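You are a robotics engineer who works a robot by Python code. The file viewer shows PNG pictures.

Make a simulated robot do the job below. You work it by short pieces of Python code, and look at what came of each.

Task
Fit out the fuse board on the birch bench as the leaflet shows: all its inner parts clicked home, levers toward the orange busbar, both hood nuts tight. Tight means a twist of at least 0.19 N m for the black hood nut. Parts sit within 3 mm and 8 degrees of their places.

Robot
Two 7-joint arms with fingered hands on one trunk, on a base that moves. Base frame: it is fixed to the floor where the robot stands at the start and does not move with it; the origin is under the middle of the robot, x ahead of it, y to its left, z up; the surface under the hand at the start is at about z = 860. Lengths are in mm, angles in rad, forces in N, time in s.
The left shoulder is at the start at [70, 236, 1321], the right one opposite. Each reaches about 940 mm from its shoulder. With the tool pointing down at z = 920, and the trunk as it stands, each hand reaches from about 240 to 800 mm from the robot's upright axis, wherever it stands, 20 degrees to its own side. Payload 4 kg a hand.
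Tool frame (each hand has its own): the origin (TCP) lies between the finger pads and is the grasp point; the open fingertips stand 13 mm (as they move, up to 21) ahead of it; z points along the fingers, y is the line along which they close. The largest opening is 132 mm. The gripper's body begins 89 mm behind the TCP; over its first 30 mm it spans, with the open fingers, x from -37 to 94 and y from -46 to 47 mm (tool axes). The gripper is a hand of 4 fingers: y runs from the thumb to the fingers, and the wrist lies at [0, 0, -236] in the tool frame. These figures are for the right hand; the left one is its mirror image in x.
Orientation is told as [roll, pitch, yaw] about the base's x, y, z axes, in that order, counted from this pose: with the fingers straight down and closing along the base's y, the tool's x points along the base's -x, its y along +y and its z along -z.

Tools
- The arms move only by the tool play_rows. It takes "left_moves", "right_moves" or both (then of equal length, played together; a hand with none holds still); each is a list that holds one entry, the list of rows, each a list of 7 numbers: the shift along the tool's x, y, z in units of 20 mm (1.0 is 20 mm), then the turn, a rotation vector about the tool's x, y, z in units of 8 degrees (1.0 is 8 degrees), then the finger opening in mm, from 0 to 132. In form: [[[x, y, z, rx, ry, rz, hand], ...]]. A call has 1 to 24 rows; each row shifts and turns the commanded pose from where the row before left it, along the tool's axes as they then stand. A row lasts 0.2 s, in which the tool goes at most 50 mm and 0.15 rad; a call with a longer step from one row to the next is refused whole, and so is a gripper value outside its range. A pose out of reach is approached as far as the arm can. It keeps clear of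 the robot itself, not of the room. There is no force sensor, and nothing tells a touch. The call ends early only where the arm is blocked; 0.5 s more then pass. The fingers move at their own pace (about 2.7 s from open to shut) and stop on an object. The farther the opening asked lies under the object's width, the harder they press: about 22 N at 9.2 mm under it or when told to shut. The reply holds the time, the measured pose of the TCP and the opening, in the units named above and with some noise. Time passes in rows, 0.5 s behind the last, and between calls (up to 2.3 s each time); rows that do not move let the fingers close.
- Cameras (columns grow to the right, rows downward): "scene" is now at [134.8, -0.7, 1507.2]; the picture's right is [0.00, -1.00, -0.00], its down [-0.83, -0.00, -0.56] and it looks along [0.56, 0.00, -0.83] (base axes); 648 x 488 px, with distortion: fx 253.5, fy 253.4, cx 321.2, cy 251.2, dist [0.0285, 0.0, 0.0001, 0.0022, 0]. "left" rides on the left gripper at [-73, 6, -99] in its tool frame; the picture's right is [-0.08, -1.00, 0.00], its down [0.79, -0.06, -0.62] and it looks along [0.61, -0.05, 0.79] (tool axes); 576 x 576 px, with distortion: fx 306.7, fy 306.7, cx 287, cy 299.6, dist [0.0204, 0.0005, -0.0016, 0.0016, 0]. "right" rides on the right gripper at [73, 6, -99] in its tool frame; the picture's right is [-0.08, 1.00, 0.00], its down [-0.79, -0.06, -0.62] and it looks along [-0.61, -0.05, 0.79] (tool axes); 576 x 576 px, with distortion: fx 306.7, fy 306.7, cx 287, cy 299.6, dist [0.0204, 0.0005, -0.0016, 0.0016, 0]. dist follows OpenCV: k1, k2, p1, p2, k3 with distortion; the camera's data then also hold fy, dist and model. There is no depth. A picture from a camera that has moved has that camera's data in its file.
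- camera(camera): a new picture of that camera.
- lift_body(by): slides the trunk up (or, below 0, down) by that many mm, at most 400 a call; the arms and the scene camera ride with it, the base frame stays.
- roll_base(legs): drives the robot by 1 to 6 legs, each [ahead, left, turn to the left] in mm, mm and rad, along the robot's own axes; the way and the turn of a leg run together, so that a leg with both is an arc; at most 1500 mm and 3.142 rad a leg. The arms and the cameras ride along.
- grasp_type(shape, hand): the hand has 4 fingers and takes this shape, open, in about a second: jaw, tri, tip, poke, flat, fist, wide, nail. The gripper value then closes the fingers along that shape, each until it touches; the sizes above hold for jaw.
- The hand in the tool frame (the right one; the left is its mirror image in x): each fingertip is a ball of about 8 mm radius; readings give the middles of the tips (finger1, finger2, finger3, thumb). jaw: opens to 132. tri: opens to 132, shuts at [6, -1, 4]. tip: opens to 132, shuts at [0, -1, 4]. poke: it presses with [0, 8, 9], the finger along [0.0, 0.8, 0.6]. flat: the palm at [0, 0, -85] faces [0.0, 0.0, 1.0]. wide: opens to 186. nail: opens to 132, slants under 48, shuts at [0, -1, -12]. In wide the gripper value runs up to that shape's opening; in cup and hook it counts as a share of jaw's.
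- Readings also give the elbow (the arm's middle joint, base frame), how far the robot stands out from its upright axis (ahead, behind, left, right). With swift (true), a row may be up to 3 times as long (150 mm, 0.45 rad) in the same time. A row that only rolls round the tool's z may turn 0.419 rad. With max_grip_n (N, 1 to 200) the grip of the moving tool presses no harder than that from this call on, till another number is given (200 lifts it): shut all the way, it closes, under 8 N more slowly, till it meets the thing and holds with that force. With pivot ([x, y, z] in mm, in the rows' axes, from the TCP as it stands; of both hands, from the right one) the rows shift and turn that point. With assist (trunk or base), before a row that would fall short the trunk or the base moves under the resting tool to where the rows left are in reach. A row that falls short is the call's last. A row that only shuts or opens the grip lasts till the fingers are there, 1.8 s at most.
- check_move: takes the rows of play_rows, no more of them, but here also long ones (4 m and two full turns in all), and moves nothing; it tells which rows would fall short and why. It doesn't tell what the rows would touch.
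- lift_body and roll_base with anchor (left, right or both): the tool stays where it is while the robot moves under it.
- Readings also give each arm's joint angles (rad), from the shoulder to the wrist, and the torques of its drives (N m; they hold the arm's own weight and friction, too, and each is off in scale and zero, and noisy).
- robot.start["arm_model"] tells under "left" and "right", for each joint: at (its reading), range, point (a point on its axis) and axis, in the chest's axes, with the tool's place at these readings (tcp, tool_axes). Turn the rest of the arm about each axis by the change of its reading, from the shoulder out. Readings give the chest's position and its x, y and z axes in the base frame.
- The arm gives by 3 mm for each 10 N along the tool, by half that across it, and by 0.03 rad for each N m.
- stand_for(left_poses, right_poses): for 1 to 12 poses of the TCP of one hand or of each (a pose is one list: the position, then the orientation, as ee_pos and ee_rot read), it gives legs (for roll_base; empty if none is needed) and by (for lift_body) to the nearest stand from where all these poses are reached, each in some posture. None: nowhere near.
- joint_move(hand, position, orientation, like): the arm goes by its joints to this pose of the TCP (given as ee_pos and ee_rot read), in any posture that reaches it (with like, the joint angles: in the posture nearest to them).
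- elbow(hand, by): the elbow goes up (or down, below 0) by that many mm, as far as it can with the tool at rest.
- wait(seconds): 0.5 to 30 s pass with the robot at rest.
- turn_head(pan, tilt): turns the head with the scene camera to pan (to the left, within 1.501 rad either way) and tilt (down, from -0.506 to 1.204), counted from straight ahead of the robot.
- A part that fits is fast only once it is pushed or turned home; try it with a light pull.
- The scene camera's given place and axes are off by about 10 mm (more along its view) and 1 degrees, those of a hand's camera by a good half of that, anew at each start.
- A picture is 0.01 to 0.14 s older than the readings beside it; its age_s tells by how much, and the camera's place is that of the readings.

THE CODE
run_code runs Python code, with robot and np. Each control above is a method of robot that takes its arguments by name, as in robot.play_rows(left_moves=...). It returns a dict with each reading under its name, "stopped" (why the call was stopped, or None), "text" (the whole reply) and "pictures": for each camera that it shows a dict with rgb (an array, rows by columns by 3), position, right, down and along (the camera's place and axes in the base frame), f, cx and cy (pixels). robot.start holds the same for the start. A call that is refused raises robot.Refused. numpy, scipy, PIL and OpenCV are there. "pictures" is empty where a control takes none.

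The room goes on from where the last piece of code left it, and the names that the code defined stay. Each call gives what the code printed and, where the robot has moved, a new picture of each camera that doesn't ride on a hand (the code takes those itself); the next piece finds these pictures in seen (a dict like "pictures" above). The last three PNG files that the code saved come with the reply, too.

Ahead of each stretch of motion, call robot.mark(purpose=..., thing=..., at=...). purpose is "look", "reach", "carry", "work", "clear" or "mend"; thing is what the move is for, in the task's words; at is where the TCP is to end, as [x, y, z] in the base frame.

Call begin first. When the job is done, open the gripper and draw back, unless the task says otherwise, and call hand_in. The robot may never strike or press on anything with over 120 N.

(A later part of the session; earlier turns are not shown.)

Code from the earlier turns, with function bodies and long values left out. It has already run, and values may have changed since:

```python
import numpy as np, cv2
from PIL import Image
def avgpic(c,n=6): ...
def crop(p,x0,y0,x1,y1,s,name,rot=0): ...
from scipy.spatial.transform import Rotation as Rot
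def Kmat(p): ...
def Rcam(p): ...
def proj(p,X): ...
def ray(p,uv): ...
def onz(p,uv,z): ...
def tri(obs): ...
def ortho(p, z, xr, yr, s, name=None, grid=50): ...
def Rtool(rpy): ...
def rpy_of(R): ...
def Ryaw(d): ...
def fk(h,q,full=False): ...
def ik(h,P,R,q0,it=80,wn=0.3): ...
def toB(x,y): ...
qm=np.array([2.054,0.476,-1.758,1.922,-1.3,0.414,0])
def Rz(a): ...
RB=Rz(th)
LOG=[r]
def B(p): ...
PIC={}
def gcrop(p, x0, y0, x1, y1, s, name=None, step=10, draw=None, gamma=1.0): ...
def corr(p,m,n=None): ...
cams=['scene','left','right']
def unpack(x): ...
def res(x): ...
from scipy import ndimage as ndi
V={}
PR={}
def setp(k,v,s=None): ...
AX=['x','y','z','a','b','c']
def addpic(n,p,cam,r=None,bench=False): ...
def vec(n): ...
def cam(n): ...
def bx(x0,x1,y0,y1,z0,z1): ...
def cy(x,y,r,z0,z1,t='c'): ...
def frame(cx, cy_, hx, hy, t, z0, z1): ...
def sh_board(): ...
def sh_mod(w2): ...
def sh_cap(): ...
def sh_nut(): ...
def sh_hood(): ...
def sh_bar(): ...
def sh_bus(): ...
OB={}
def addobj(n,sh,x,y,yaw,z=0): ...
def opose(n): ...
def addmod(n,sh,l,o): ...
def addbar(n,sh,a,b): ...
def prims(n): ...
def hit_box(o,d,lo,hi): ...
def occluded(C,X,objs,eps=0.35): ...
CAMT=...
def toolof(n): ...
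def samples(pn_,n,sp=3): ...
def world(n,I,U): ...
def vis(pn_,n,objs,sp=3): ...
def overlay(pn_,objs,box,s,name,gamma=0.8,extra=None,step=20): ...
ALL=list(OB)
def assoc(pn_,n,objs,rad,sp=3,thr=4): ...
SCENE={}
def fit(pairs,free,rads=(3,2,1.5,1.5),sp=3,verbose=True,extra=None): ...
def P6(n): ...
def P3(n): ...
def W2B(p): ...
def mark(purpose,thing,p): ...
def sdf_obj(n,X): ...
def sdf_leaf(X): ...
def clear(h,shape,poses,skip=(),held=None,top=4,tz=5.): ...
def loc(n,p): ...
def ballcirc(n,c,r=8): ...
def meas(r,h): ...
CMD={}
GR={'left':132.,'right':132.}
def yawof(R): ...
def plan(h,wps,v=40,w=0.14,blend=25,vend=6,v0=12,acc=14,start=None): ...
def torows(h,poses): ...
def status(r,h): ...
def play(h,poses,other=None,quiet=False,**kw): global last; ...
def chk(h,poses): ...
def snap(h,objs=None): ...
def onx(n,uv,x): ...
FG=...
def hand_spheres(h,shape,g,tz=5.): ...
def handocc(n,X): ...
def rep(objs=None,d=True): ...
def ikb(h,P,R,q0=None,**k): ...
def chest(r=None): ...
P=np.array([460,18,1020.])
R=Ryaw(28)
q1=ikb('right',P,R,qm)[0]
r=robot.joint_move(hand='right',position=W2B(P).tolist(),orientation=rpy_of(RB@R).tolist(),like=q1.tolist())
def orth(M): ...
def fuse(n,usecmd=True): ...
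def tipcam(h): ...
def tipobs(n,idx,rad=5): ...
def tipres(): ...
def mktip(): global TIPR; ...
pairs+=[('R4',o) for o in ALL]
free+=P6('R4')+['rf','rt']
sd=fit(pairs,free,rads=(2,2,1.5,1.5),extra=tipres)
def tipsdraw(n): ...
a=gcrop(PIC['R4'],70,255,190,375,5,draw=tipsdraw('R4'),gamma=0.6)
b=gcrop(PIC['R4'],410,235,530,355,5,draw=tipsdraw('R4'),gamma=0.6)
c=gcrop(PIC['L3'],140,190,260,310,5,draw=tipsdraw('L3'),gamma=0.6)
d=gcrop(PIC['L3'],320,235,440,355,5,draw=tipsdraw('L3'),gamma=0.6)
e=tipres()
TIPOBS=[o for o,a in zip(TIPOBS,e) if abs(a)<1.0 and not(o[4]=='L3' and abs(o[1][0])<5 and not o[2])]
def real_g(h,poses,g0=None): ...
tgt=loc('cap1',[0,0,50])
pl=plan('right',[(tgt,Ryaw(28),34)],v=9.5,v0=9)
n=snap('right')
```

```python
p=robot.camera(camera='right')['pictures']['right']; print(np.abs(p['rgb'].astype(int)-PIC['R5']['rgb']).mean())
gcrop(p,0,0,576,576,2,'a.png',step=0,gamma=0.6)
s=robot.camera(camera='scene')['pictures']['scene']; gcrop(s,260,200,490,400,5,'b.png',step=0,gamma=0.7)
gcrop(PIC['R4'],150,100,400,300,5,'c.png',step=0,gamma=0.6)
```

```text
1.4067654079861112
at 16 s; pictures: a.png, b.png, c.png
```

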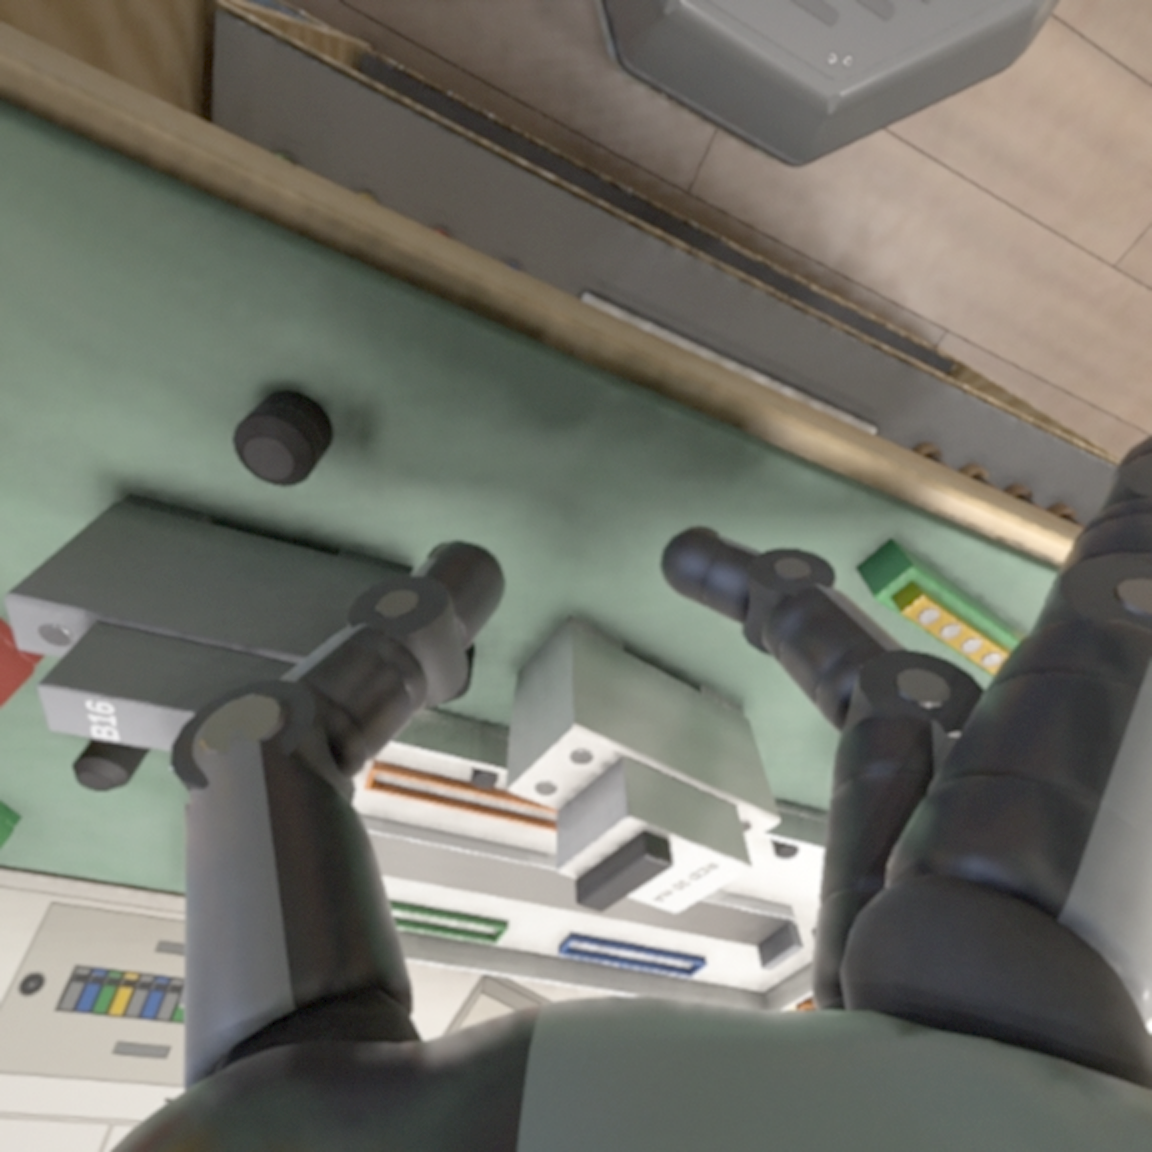

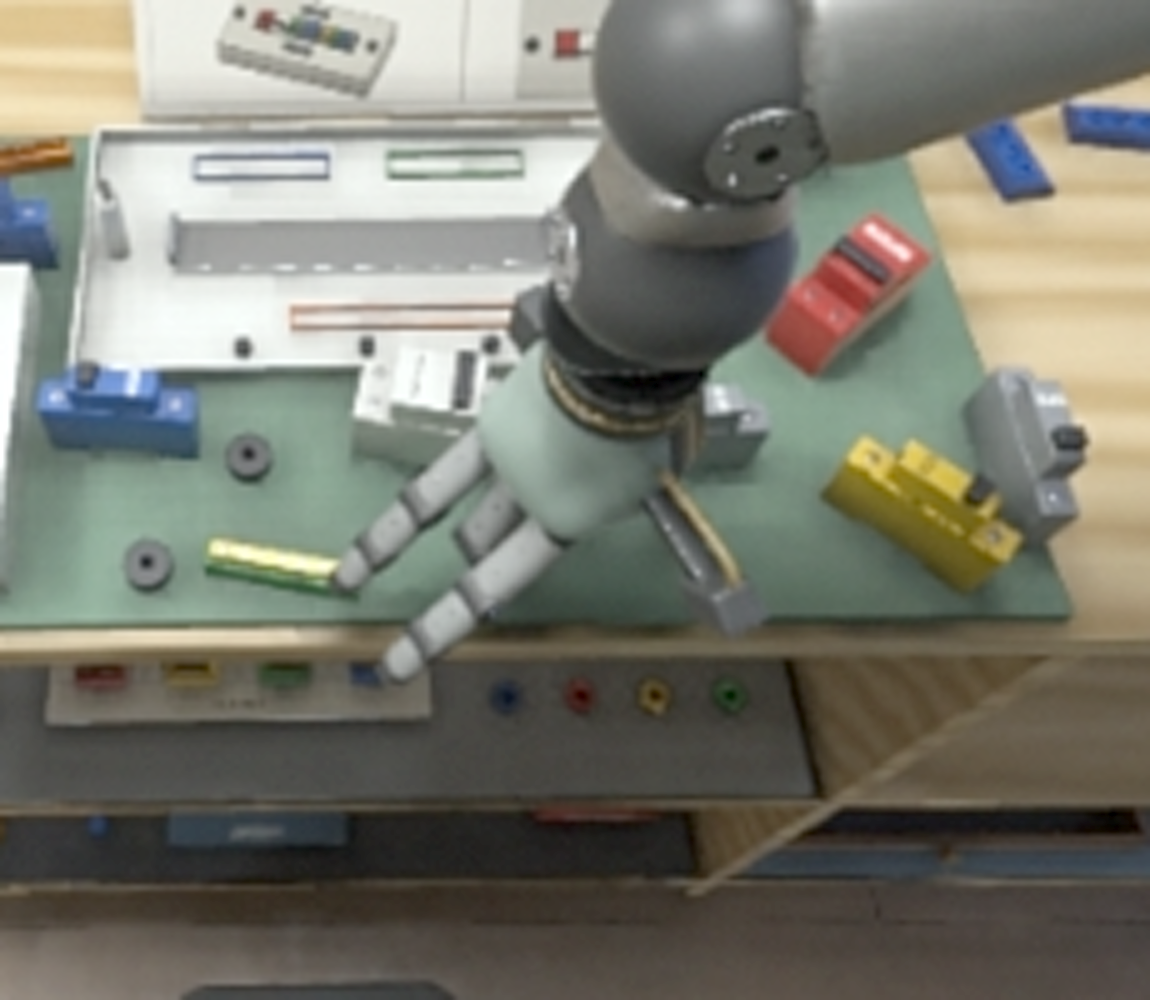

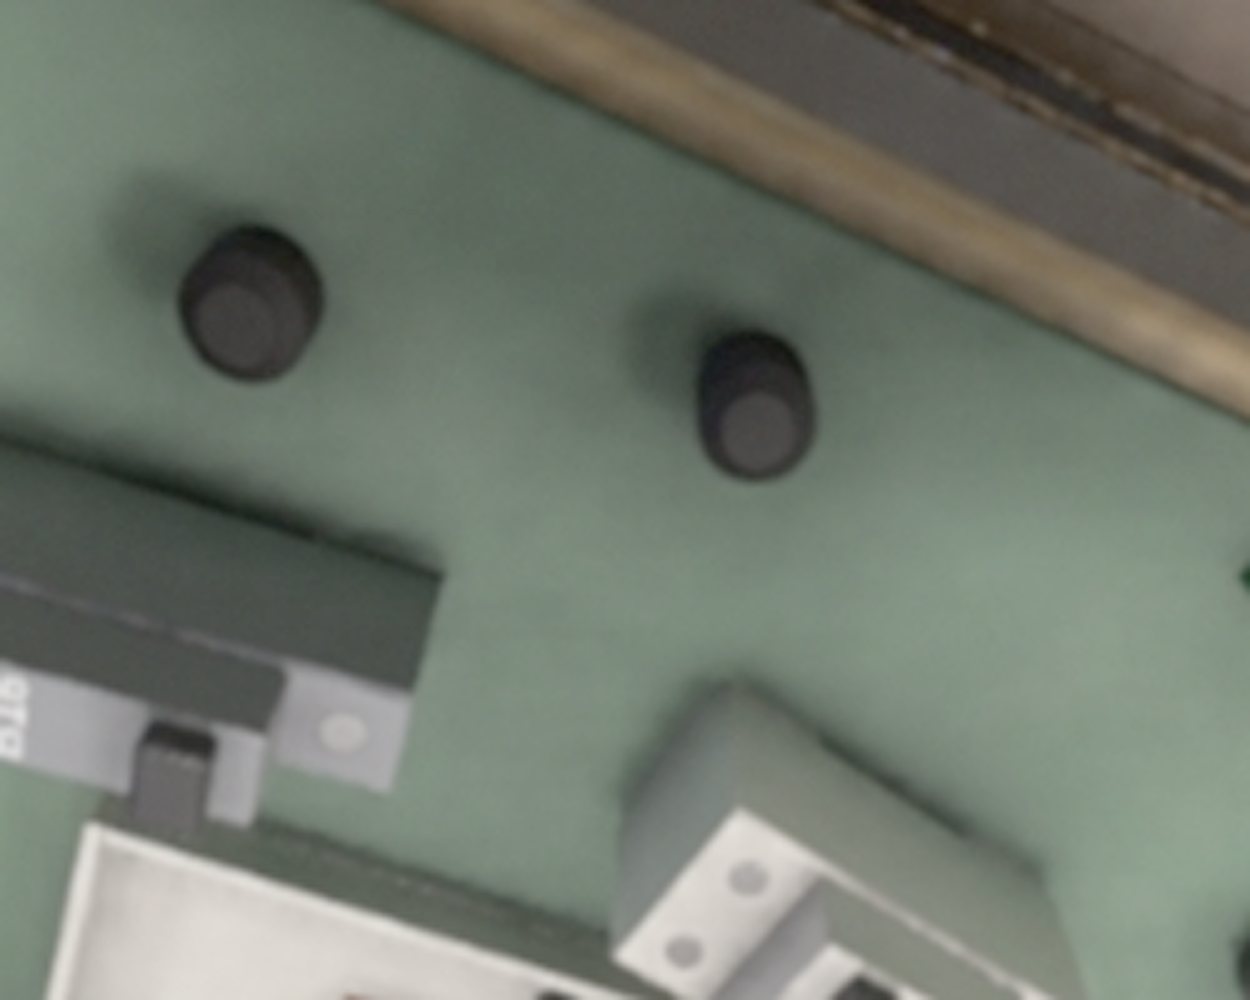

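```python
gcrop(p,170,260,300,400,8,'a.png',step=10,gamma=0.45)
c5=cam('R5'); print(onz(c5,[(236,323),(237,335),(233,347)],V['z0']),onz(c5,[(236,323),(237,335),(233,347)],V['z0']+15))
gcrop(s,325,255,425,335,12,'b.png',step=10,gamma=0.7,draw=[(proj(cam('S3'),loc('cap1',[0,0,10])),(255,0,0)),(proj(cam('S3'),loc('cap2',[0,0,10])),(255,0,0))])
d=np.abs(s['rgb'].astype(int)-PIC['S3']['rgb']).max(-1); Image.fromarray(np.clip(d*3,0,255).astype(np.uint8)).resize((1296,976)).save('c.png')
print(LOG[-1]['text'])
```

```text
[[525.93  17.82 870.97]
 [536.74  21.99 870.97]
 [549.71  23.07 870.97]] [[511.98  15.2  885.97]
 [521.75  18.97 885.97]
 [533.47  19.96 885.97]]
time: 16.2
left_ee_pos: [759.9, 250.1, 1020.2]
left_ee_rot: [0.003, 0.001, 1.747]
left_grip_width: 50.5
left_shape: jaw
left_fingertips: [[-22.0, 33.2, 4.9], [-0.1, 32.7, 5.0], [22.4, 33.5, 4.9], [-0.3, -35.6, 4.2]]
left_joint angles: [1.93, 0.726, -2.135, 1.485, -1.274, 0.291, -0.365]
left_joint torques: [19.52, -2.81, 9.18, -2.27, 0.0, -0.03, 0.1]
left_elbow: [552.7, 442.1, 1404.9]
right_ee_pos: [440.2, -113.9, 921.6]
right_ee_rot: [0.0, 0.0, 0.175]
right_grip_width: 36.6
right_shape: tip
right_fingertips: [[23.0, 101.8, -11.7], [-0.7, 24.7, 4.6], [-23.6, 101.8, -12.4], [0.4, -28.7, 2.6]]
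right_joint angles: [1.789, 0.454, -2.143, 2.162, -1.066, -0.094, 1.15]
right_joint torques: [14.37, 0.39, 4.39, 0.25, 0.04, -0.13, -0.08]
right_elbow: [365.2, -349.2, 1372.7]
right joints allow a turn about the tool's z of: [1.92, -4.189]
trunk travel left (down, up): [-800.0, 140.0]
robot x, y, heading: [99.6, 113.5, -0.301]
stands out: [660.0, 288.0, 531.0, 440.0]
chest position: [106.5, 114.4, 1321.6]
chest axes: [[0.9546, -0.2977, -0.0039], [0.2977, 0.9546, -0.0007], [0.004, -0.0005, 1.0]]
head pan, tilt: [0.002, 0.972]
at 16 s; pictures: a.png, b.png, c.png
```

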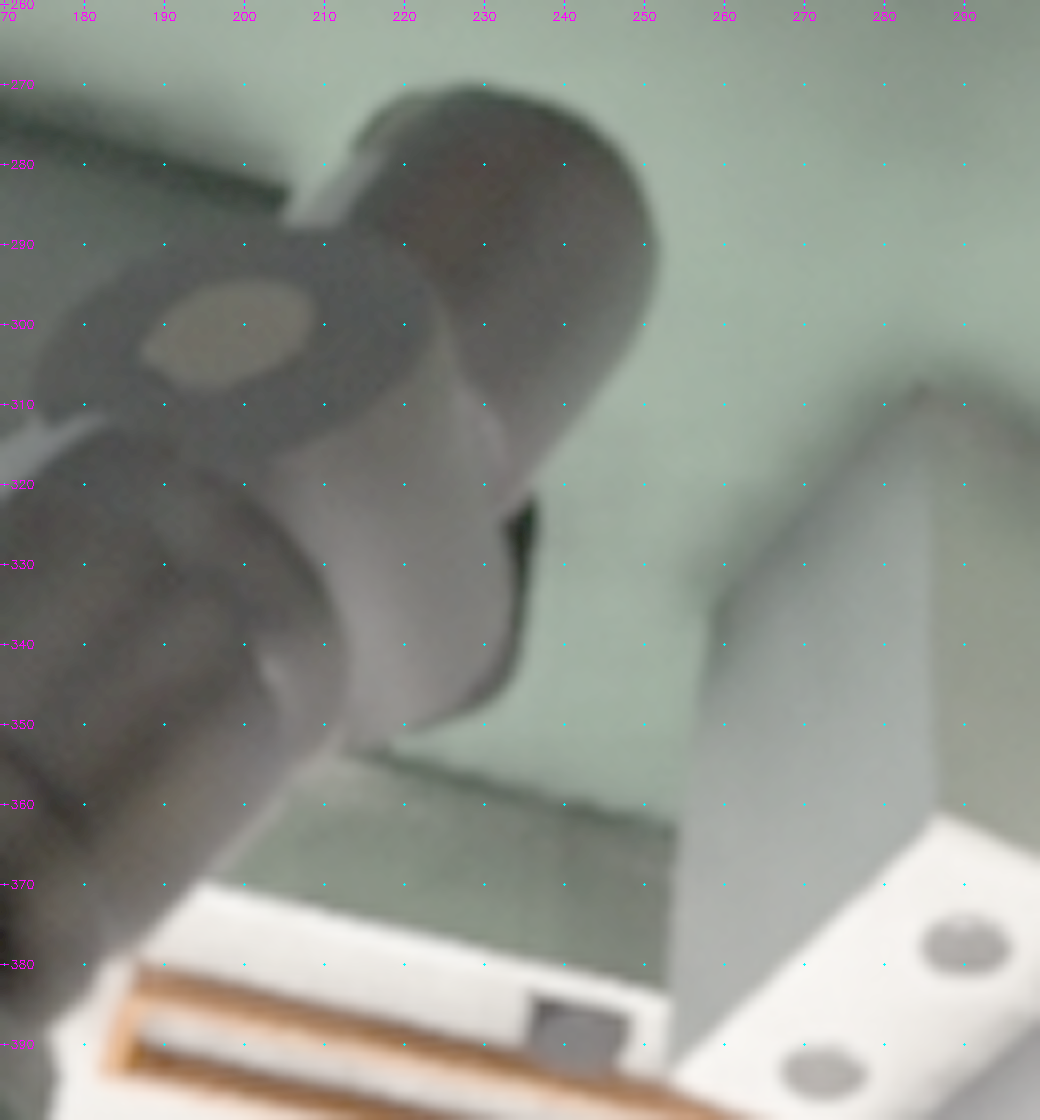

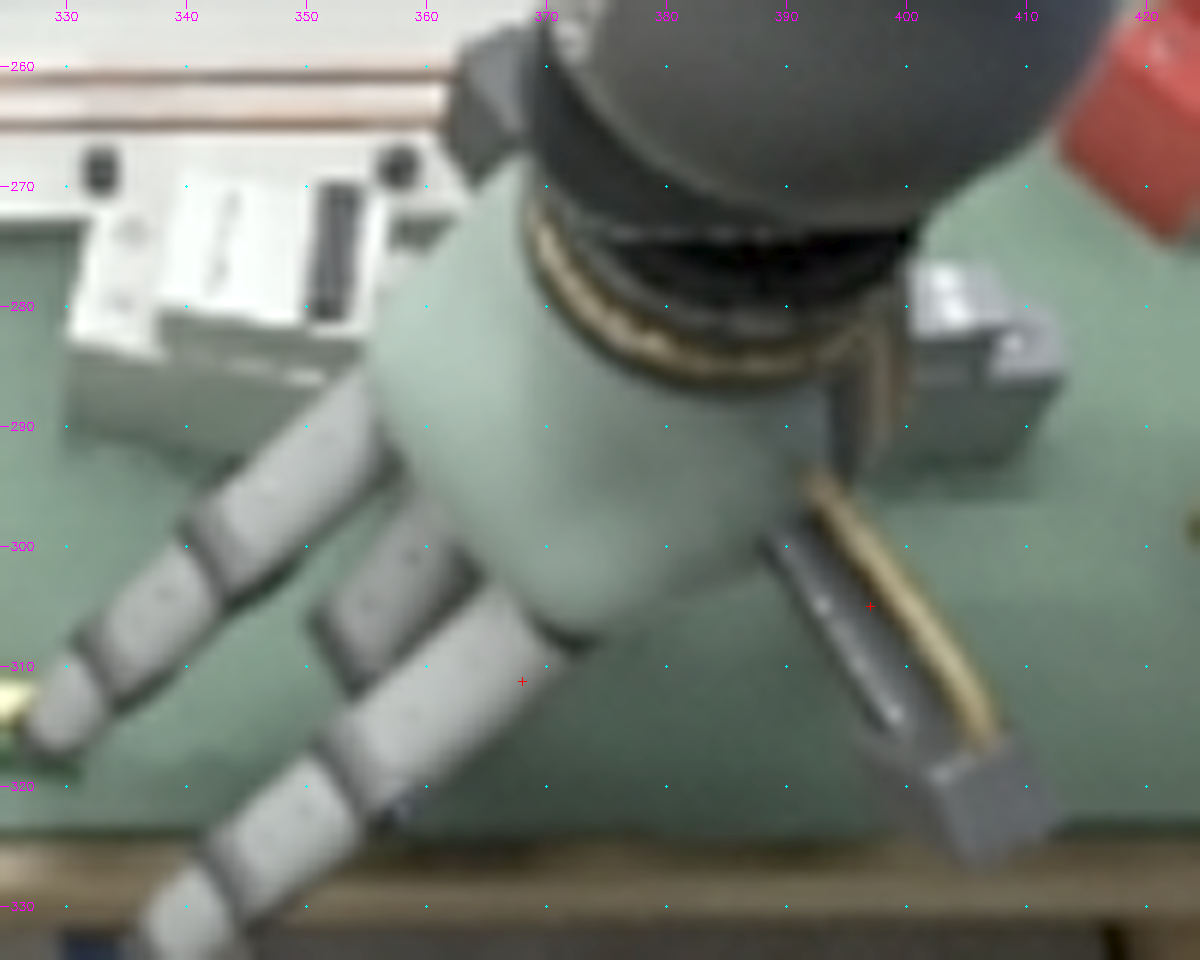

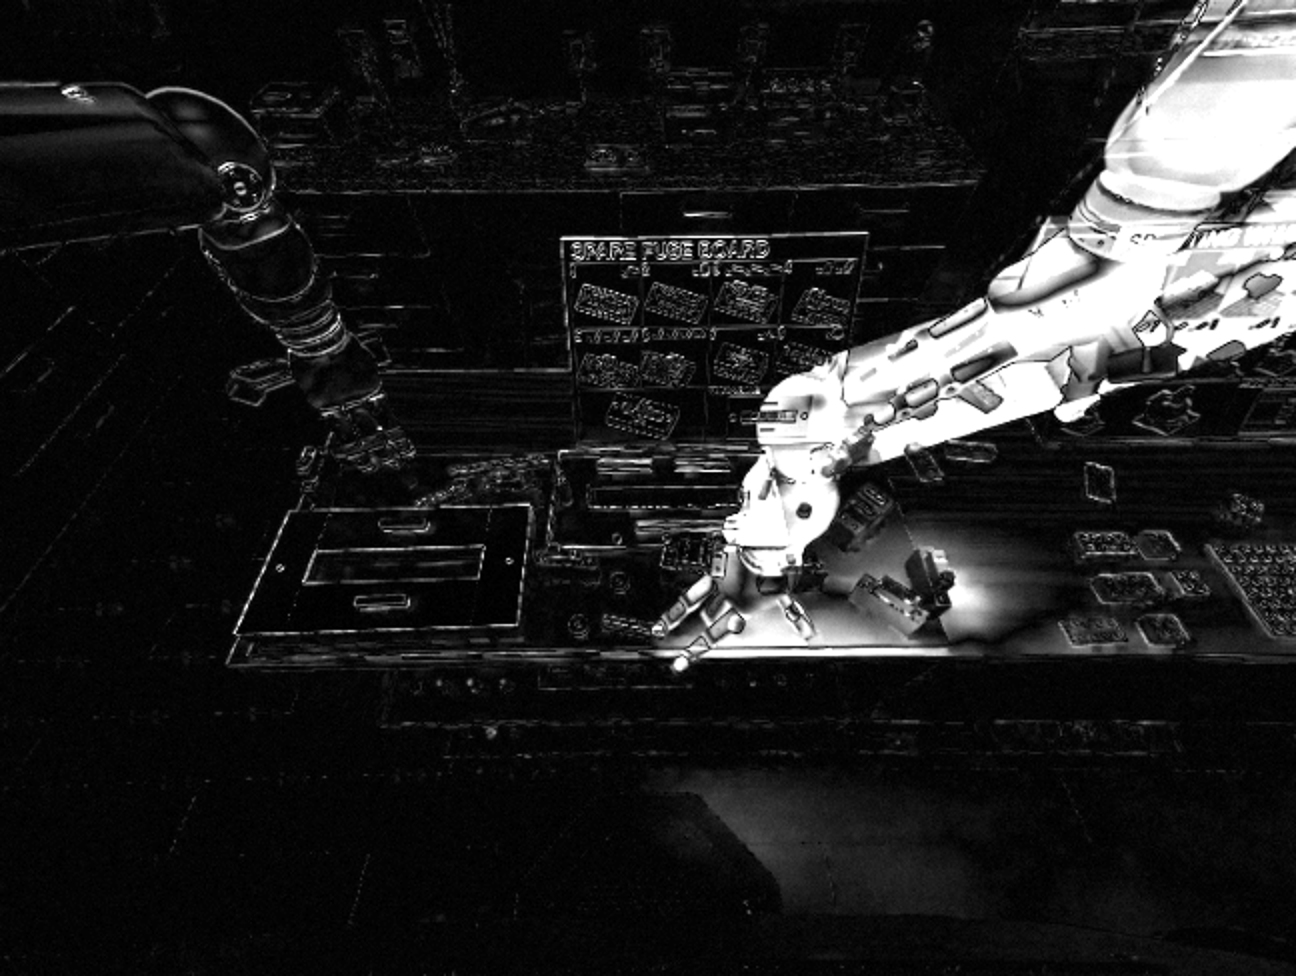

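```python
# keep the old place for the old pictures
addobj('cap1n','cap',529,9,0)
ALL2=[o for o in ALL if o!='cap1']+['cap1n']; SCENE['R5']=ALL2
for h in cams:
    setp(h+'.f',0,5); setp(h+'.u',0,1); setp(h+'.v',0,1)
def cam(n):
    h=PIC[n]['cam']; q=corr(PIC[n],vec(h),vec(n)); k=1+V[h+'.f']/1000; q['f']=q['f']*k; q['fy']=q['fy']*k; q['cx']=q['cx']+V[h+'.u']; q['cy']=q['cy']+V[h+'.v']; return q
fit([('R5',o) for o in ALL2 if o!='cap1n'],P6('R5'),rads=(3,2))
pairs+=[('R5',o) for o in ALL2 if o!='cap1n']; free+=P6('R5')+[h+'.f' for h in cams]
TIPOBS+=tipobs('R5',[1,3],4); mktip()
sd=fit(pairs,free,rads=(2,2,1.5,1.5),extra=tipres)
rep(); print([(h,V[h+'.f'],sd[h+'.f']) for h in cams],vec('R4'),vec('R5'),sd['z0'])
print(onx('R5',(396,284),10),onx('R5',(461,343),11),onx('R5',(198,301),11),onx('R5',(122,361),12))
overlay('R5',ALL2,(0,180,520,520),2.6,'a.png',gamma=0.6)
```

```text
n 1628 med|e| 0.41 last step 0.94
n 18726 med|e| 0.31 last step 1.27
z0=871.2 bL=166.7 bW=86.2 bT=1.5 bF=7.4 bH=19.0 pegV=-68.0 pegD=69.8 pegR=5.3 pegH=5.9 pegC=0.9 frT=1.8 frH=3.2 oV=-49.5 oW=-33.7 oL=77.3 oD=7.4 gV=62.5 gW=-59.8 bW2=60.2 gL=42.8 gD=9.5 railW=18.0 railL=114.2 railH=6.0 stopT=5.6 stopW=13.6 stopH=17.6 postW=144.9 postR=6.7 postH=60.9 studR=2.3 studH=75.8 mL=40.2 mH=48.3 nL=22.2 nH=67.8 mW=8.0 mW2=16.9 lvC=-11.8 lvL=4.3 lvH=75.6 lvG=1.7 scP=31.1 scR=3.2 capR=9.2 capH=18.8 capC=3.6 nutR=12.1 nutH=14.1 nutHole=3.1 hL=164.8 hW=87.2 hH=40.9 winL=109.1 winW=23.8 holeP=144.7 holeR=3.6 hdV=55.0 hdL=28.8 hdW=5.6 hdH=14.1 barL=40.1 barW=6.5 barH=14.5 brL=37.1 brW=3.6 brH=22.7 busL=74.9 busW=4.8 busH=14.9 cbW=1.7 cbL=72.0 cbH=23.0 bsP=10.0 bsR=2.3
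board [647.15 110.06   0.     0.     0.     0.37] | blu1 [525.56 242.57   0.     0.     0.   -94.91] | gr1 [512.3  -49.12   0.     0.     0.   -85.42] | yel [ 470.26 -158.41    0.      0.      0.     48.16] | gr2 [ 501.51 -218.88    0.      0.      0.     -2.06] | grnR [ 714.06 -170.12    0.      0.      0.    122.89] | main [ 600.23 -157.13    0.      0.      0.    -50.87] | rcd [524.75  77.72   0.     0.     0.    78.5 ] | blu2 [645.43 331.99   0.     0.     0.    92.69] | grnL [ 705.62  527.71    0.      0.      0.   -125.06] | gr3 [680.23 618.15   0.     0.     0.     4.76] | cap1 [453.06  25.8    0.     0.     0.     0.  ] | cap2 [469.29 -49.72   0.     0.     0.     0.  ] | cap3 [625.19 -91.81   0.     0.     0.     0.  ] | nutA [510.98 175.2    0.     0.     0.     0.  ] | nutB [451.74 225.75   0.     0.     0.     0.  ] | hood [525.43 462.79   0.     0.     0.     1.19] | gbar [449.38 157.09   0.     0.     0.   -11.08] | bbar [650.9  440.61   0.     0.     0.    29.29] | bus [709.55 363.34   0.     0.     0.     9.64] | cap1n [529.   9.   0.   0.   0.   0.] | scene [-1.87 -8.91 20.3  10.24  7.23 16.23] | left [ 0.18  1.9  -0.82 -8.33 -1.34  1.1 ] | right [-3.99 -1.63 -8.96 -5.77 10.14  5.62] | 
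[('scene', np.float64(-0.729736801934247), np.float64(2.876652215904879)), ('left', np.float64(2.9325656478493958), np.float64(1.4149436767594488)), ('right', np.float64(-3.635903046750321), np.float64(0.921939922968395))] [-0.23  0.12 -0.69 -0.22 -0.84  0.49] [-0.12 -0.47 -0.31 -0.37 -1.59 -0.09] 0.5662113054789729
[ 10.    39.43 -11.35] [ 11.    48.56 -43.4 ] [ 11.   -35.26 -14.79] [ 12.   -51.95 -43.32]
at 16 s; pictures: a.png
```

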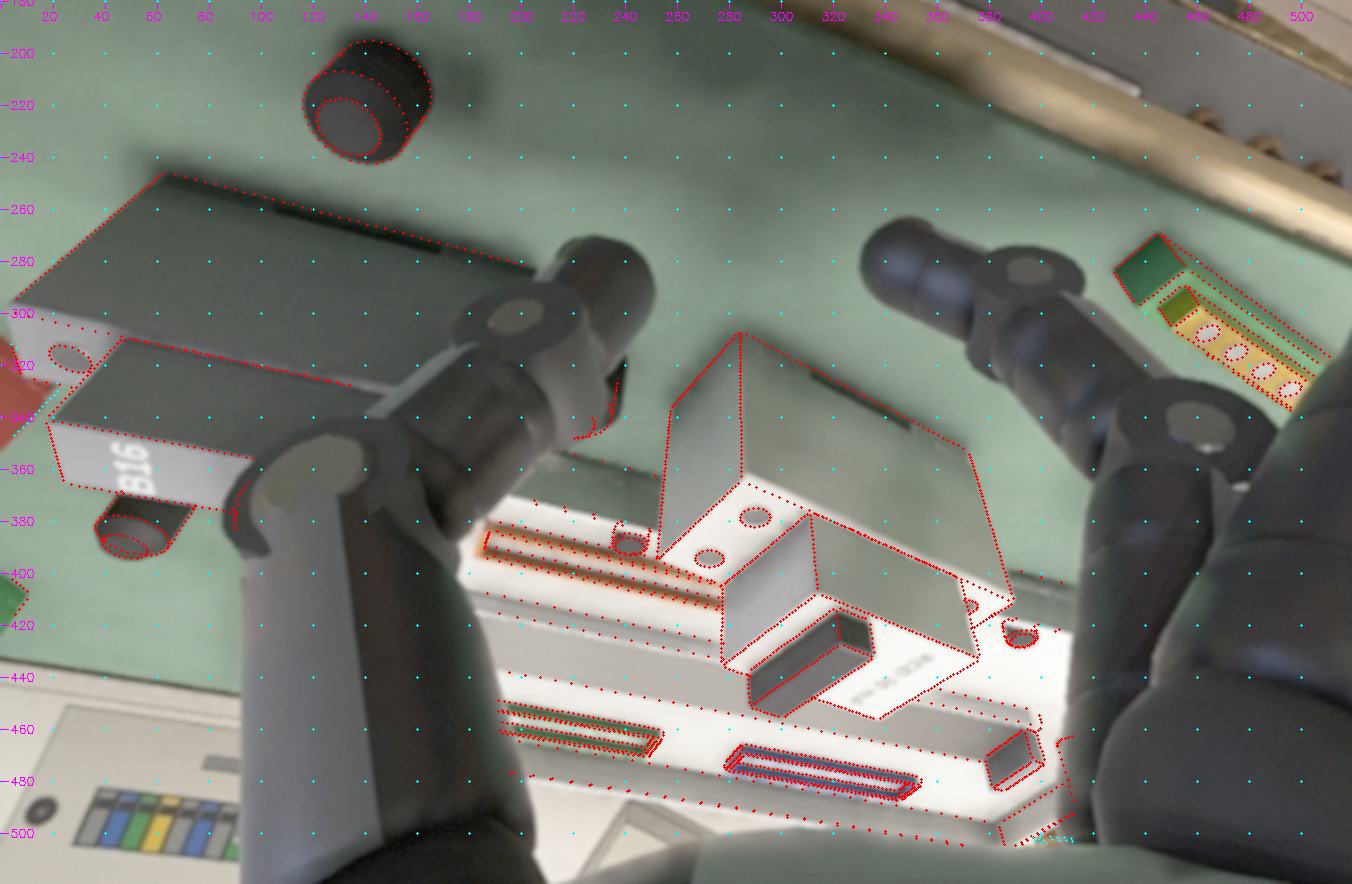

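```python
FG['f']={0:((22,-8),(41,-36)),34:((39.5,-9.5),(49,-42)),50:((47.2,-9.6),(53,-42.5)),90:((60.5,-12.6),(56.5,-44.5)),132:((70.6,-14.1),(58.8,-46))}
FG['t']={0:((-19,-11),(-43,-38)),34:((-33.5,-12.5),(-52,-42)),50:((-39.5,-12),(-55,-42)),90:((-55,-11.5),(-57,-43)),132:((-70.7,-11.1),(-57.4,-42.3))}
GONE=['cap1']
_clear=clear
def clear(h,shape,poses,skip=(),**k): return _clear(h,shape,poses,skip=tuple(skip)+tuple(GONE),**k)
def LIVE(): return [o for o in OB if o not in GONE]
tgt=loc('cap2',[0,0,40])
pl=plan('right',[((456,-30,921),Ryaw(15),32),(tgt,Ryaw(15),32)],v=25)
print(len(pl),clear('right','tip',real_g('right',pl)),clear('right','tip',[(loc('cap2',[0,0,16]),Ryaw(15),32)]))
mark('reach','black cap',loc('cap2',[0,0,16]))
play('right',pl)
n=snap('right',LIVE()); fuse(n); print(n)
overlay(n,LIVE(),(0,0,576,576),2,'b.png',gamma=0.6)
```

```text
4 [('cap2', (14.3, 'thumbtip')), ('gr1', (18.8, 'thumb1')), ('mat', (26.3, 'thumbtip')), ('rcd', (26.7, 'out0'))] [('mat', (2.3, 'thumbtip')), ('cap2', (6.8, 'midtip')), ('yel', (14.9, 'thumb2')), ('gr1', (15.2, 'thumb1'))]
right t=17.8 stop=None cmd=[469.29 -49.72 911.16] yaw=15.0 meas-cmd=[-0.58 -1.55  1.14] rot(mrad)=[1. 2. 5.] grip=30.0 tips=[[22.9, 99.2, -8.9], [-0.1, 22.7, 5.1], [-23.0, 98.8, -9.7], [0.1, -25.9, 3.2]]
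   q=[1.772, 0.696, -2.164, 2.157, -1.096, -0.12, 1.127] tau=[13.48, -1.26, 4.28, 0.45, -0.05, -0.22, -0.03] trunk=[-800.0, 140.0]
R6
at 18 s; pictures: scene, b.png
```

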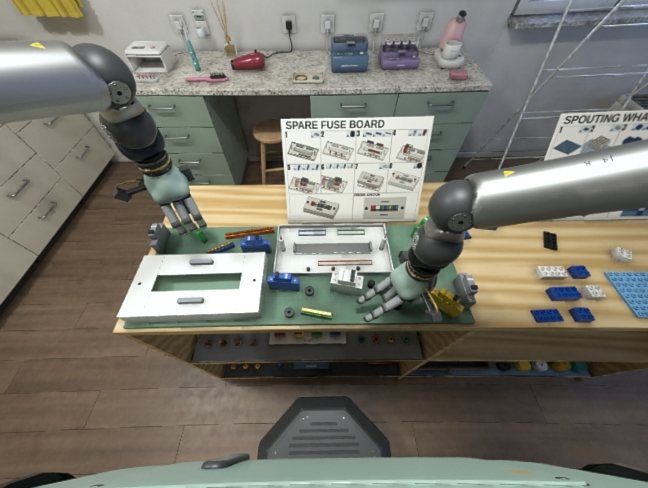

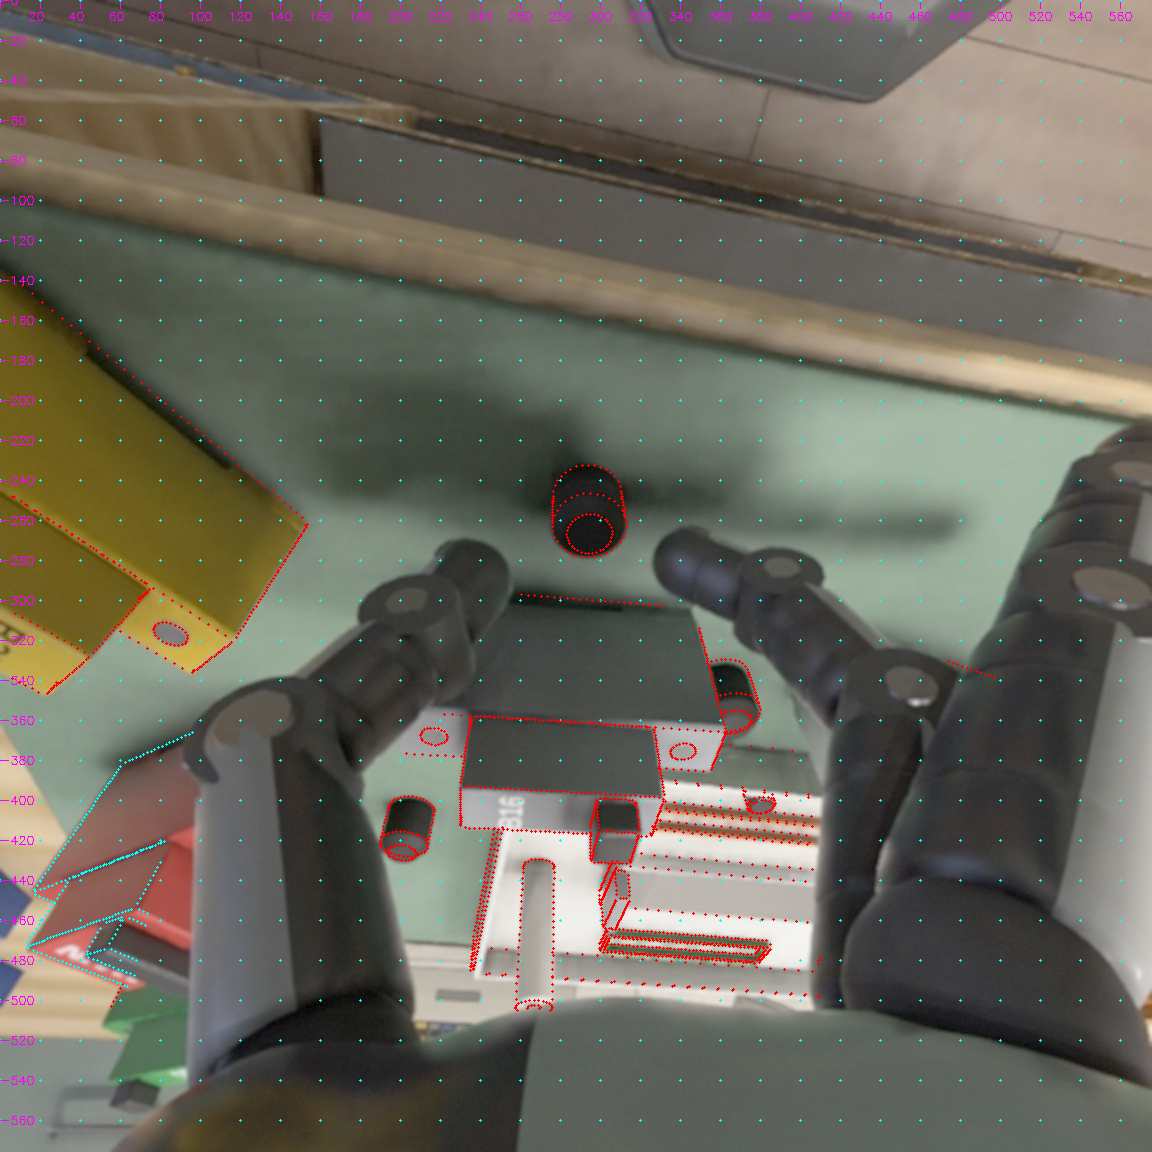

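```python
def locate(n,movers=(),rads=(3,2,1.5),dof=None):
    objs=SCENE[n]; fr=P6(n)+sum([(dof or P3)(o) for o in movers],[])
    sd=fit([(n,o) for o in objs],fr,rads=rads,verbose=False)
    R,t=toolof(n); c=PIC[n]['cmd']; print(n,'tool',t,'tool-cmd',t-c[0],'rot mrad',(Rot.from_matrix(R@c[1].T).as_rotvec()*1000).round(1),'noise',vec(n))
    for o in movers: print('  ',o,vec(o),'sd',np.array([sd[k] for k in (dof or P3)(o)]))
    return t-c[0]
for k in ['R4','R5']: R_,t_=toolof(k); print(k,t_-PIC[k]['cmd'][0])
off=locate('R6',['cap1n','cap2'])
tgt=loc('cap2',[0,0,16])-off*0.7
pl=plan('right',[(tgt,None,32)],v=12,vend=4)
pl+=[(tgt,pl[-1][1],0)]
play('right',pl)
n=snap('right',LIVE()); fuse(n); print(n)
locate(n,['cap2'])
overlay(n,LIVE(),(140,180,440,420),4,'b.png',gamma=0.6)
```

```text
R4 [-0.23  0.17  0.13]
R5 [ 0.36 -0.75  0.48]
R6 tool [469.62 -51.16 911.71] tool-cmd [ 0.33 -1.44  0.55] rot mrad [4.  2.  5.1] noise [-0.   -0.2  -0.2   3.11  0.57 -0.84]
   cap1n [531.21   9.73   0.     0.     0.     0.  ] sd [0.2  0.19]
   cap2 [469.11 -49.73   0.     0.     0.     0.  ] sd [0.13 0.16]
right t=20.1 stop=None cmd=[468.87 -48.72 886.77] yaw=15.0 meas-cmd=[-0.7   0.11  1.73] rot(mrad)=[-1.  2.  5.] grip=13.6 tips=[[23.3, 92.4, -3.2], [0.3, 15.3, 4.9], [-23.6, 91.7, -3.3], [0.0, -15.0, 3.6]]
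   q=[1.712, 0.679, -2.18, 2.121, -1.065, -0.168, 1.105] tau=[13.26, -0.81, 4.54, 0.77, -0.04, -0.1, -0.09] trunk=[-800.0, 140.0]
R7
R7 tool [468.43 -49.61 887.11] tool-cmd [-0.44 -0.89  0.34] rot mrad [ 0.  -1.8  6.5] noise [-0.67 -0.83 -0.53  0.3  -3.25  0.35]
   cap2 [470.65 -50.55   0.     0.     0.     0.  ] sd [0.3  0.77]
at 20 s; pictures: scene, b.png
```

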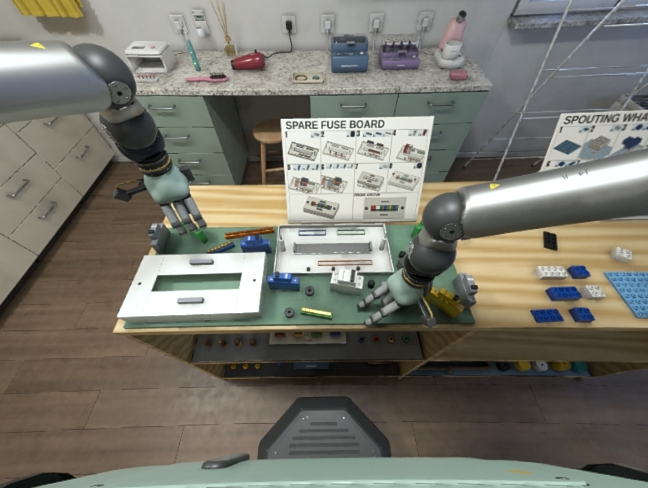

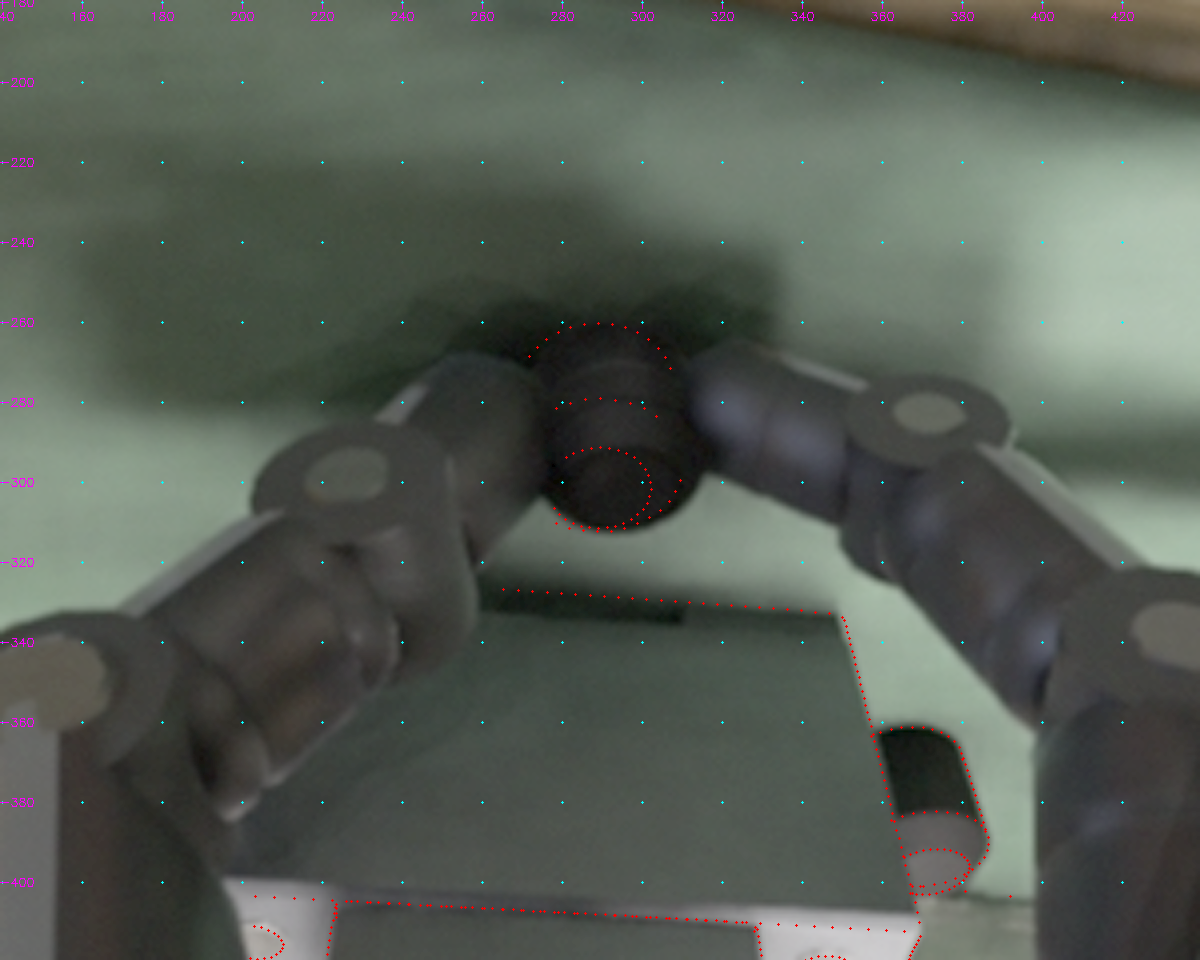

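```python
SPREAD=[None]
_hs=hand_spheres
def hand_spheres(h,shape,g,tz=5.):
    S,L=_hs(h,shape,g,tz)
    if shape=='tip':
        k=np.interp(g,[14,32,60],[1,0.3,0]) if SPREAD[0] is None else SPREAD[0]
        m=np.char.startswith(L,'out'); f=np.clip((S[m,2]+92)/80.6,0,1); S[m,1]+=-9.3*k*f; S[m,2]+=8.2*k*f
    return S,L
for i in (1,0,-1):
    for psi in (-25,-20,-15,-10,0,5,10,170,180,195,200): print('peg',i,psi,clear('right','tip',[(loc('board',[V['pegV'],70*i,V['bF']+15.5]),Ryaw(psi),14),(loc('board',[V['pegV'],70*i,V['bF']+17]),Ryaw(psi),26)],skip=('mat','cap2'),top=3))
gcrop(PIC['R7'],250,240,340,325,12,'a.png',gamma=0.4)
```

```text
peg 1 -25 [('board', (-8.4, 'outtip')), ('hood', (14.8, 'outtip')), ('rcd', (16.1, 'thumb2'))]
peg 1 -20 [('board', (-0.8, 'outtip')), ('hood', (13.3, 'outtip')), ('rcd', (16.4, 'thumb2'))]
peg 1 -15 [('board', (-0.9, 'outtip')), ('hood', (12.5, 'outtip')), ('rcd', (17.6, 'thumb2'))]
peg 1 -10 [('board', (-0.8, 'outtip')), ('hood', (12.4, 'outtip')), ('rcd', (19.7, 'thumb2'))]
peg 1 0 [('board', (-0.1, 'outtip')), ('blu1', (10.7, 'out1')), ('hood', (14.6, 'outtip'))]
peg 1 5 [('board', (-0.7, 'outtip')), ('blu1', (3.1, 'outtip')), ('hood', (13.7, 'outtip'))]
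peg 1 10 [('blu1', (-4.7, 'outtip')), ('board', (-0.8, 'outtip')), ('hood', (12.7, 'outtip'))]
peg 1 170 [('rcd', (-14.5, 'out1')), ('board', (1.8, 'thumbtip')), ('blu1', (42.1, 'thumb1'))]
peg 1 180 [('rcd', (-1.1, 'out1')), ('board', (1.0, 'outtip')), ('blu1', (34.1, 'thumb2'))]
peg 1 195 [('board', (1.6, 'thumbtip')), ('rcd', (18.7, 'out1')), ('blu1', (21.4, 'thumb2'))]
peg 1 200 [('board', (-0.3, 'thumbtip')), ('blu1', (17.3, 'thumb2')), ('rcd', (24.7, 'out1'))]
peg 0 -25 [('board', (-2.4, 'thumbtip')), ('rcd', (6.4, 'thumb2')), ('blu1', (51.7, 'out1'))]
peg 0 -20 [('board', (-0.6, 'thumbtip')), ('rcd', (10.6, 'thumb2')), ('blu1', (45.1, 'out1'))]
peg 0 -15 [('board', (1.3, 'thumbtip')), ('rcd', (15.0, 'thumb2')), ('blu1', (38.5, 'out1'))]
peg 0 -10 [('board', (1.8, 'thumbtip')), ('rcd', (19.2, 'thumb2')), ('blu1', (31.8, 'out1'))]
peg 0 0 [('board', (0.3, 'outtip')), ('blu1', (17.3, 'out0')), ('rcd', (23.7, 'midtip'))]
peg 0 5 [('board', (1.8, 'thumbtip')), ('blu1', (9.6, 'outtip')), ('rcd', (22.5, 'midtip'))]
peg 0 10 [('board', (1.8, 'thumbtip')), ('blu1', (1.8, 'outtip')), ('nutA', (19.0, 'outtip'))]
peg 0 170 [('rcd', (-1.7, 'out1')), ('board', (1.8, 'thumbtip')), ('cap1n', (4.9, 'outtip'))]
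peg 0 180 [('board', (1.0, 'outtip')), ('rcd', (9.7, 'out2')), ('cap1n', (12.2, 'outtip'))]
peg 0 195 [('board', (1.6, 'thumbtip')), ('rcd', (18.7, 'thumbtip')), ('cap1n', (34.0, 'outtip'))]
peg 0 200 [('board', (-0.3, 'thumbtip')), ('rcd', (17.2, 'thumbtip')), ('cap1n', (42.1, 'outtip'))]
peg -1 -25 [('board', (-2.4, 'thumbtip')), ('cap1n', (21.2, 'thumbtip')), ('rcd', (28.9, 'out2'))]
peg -1 -20 [('board', (-0.6, 'thumbtip')), ('cap1n', (22.9, 'thumbtip')), ('rcd', (23.8, 'out2'))]
peg -1 -15 [('board', (1.3, 'thumbtip')), ('rcd', (18.1, 'out1')), ('cap1n', (24.8, 'thumbtip'))]
peg -1 -10 [('board', (1.8, 'thumbtip')), ('rcd', (11.7, 'out1')), ('cap1n', (26.7, 'thumbtip'))]
peg -1 0 [('rcd', (-1.7, 'out1')), ('board', (0.3, 'outtip')), ('cap1n', (30.5, 'thumbtip'))]
peg -1 5 [('rcd', (-7.2, 'out1')), ('board', (1.8, 'thumbtip')), ('cap1n', (32.5, 'thumbtip'))]
peg -1 10 [('rcd', (-10.6, 'out1')), ('board', (1.8, 'thumbtip')), ('cap1n', (34.5, 'thumbtip'))]
peg -1 170 [('board', (-0.8, 'outtip')), ('gr1', (11.7, 'outtip')), ('cap1n', (27.4, 'mid0'))]
peg -1 180 [('board', (-0.2, 'outtip')), ('rcd', (22.5, 'thumb2')), ('gr1', (27.0, 'out1'))]
peg -1 195 [('board', (-0.9, 'outtip')), ('rcd', (10.2, 'thumb2')), ('cap3', (30.7, 'outtip'))]
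peg -1 200 [('board', (-0.8, 'outtip')), ('rcd', (6.3, 'thumb2')), ('cap3', (33.7, 'outtip'))]
at 20 s; pictures: a.png
```

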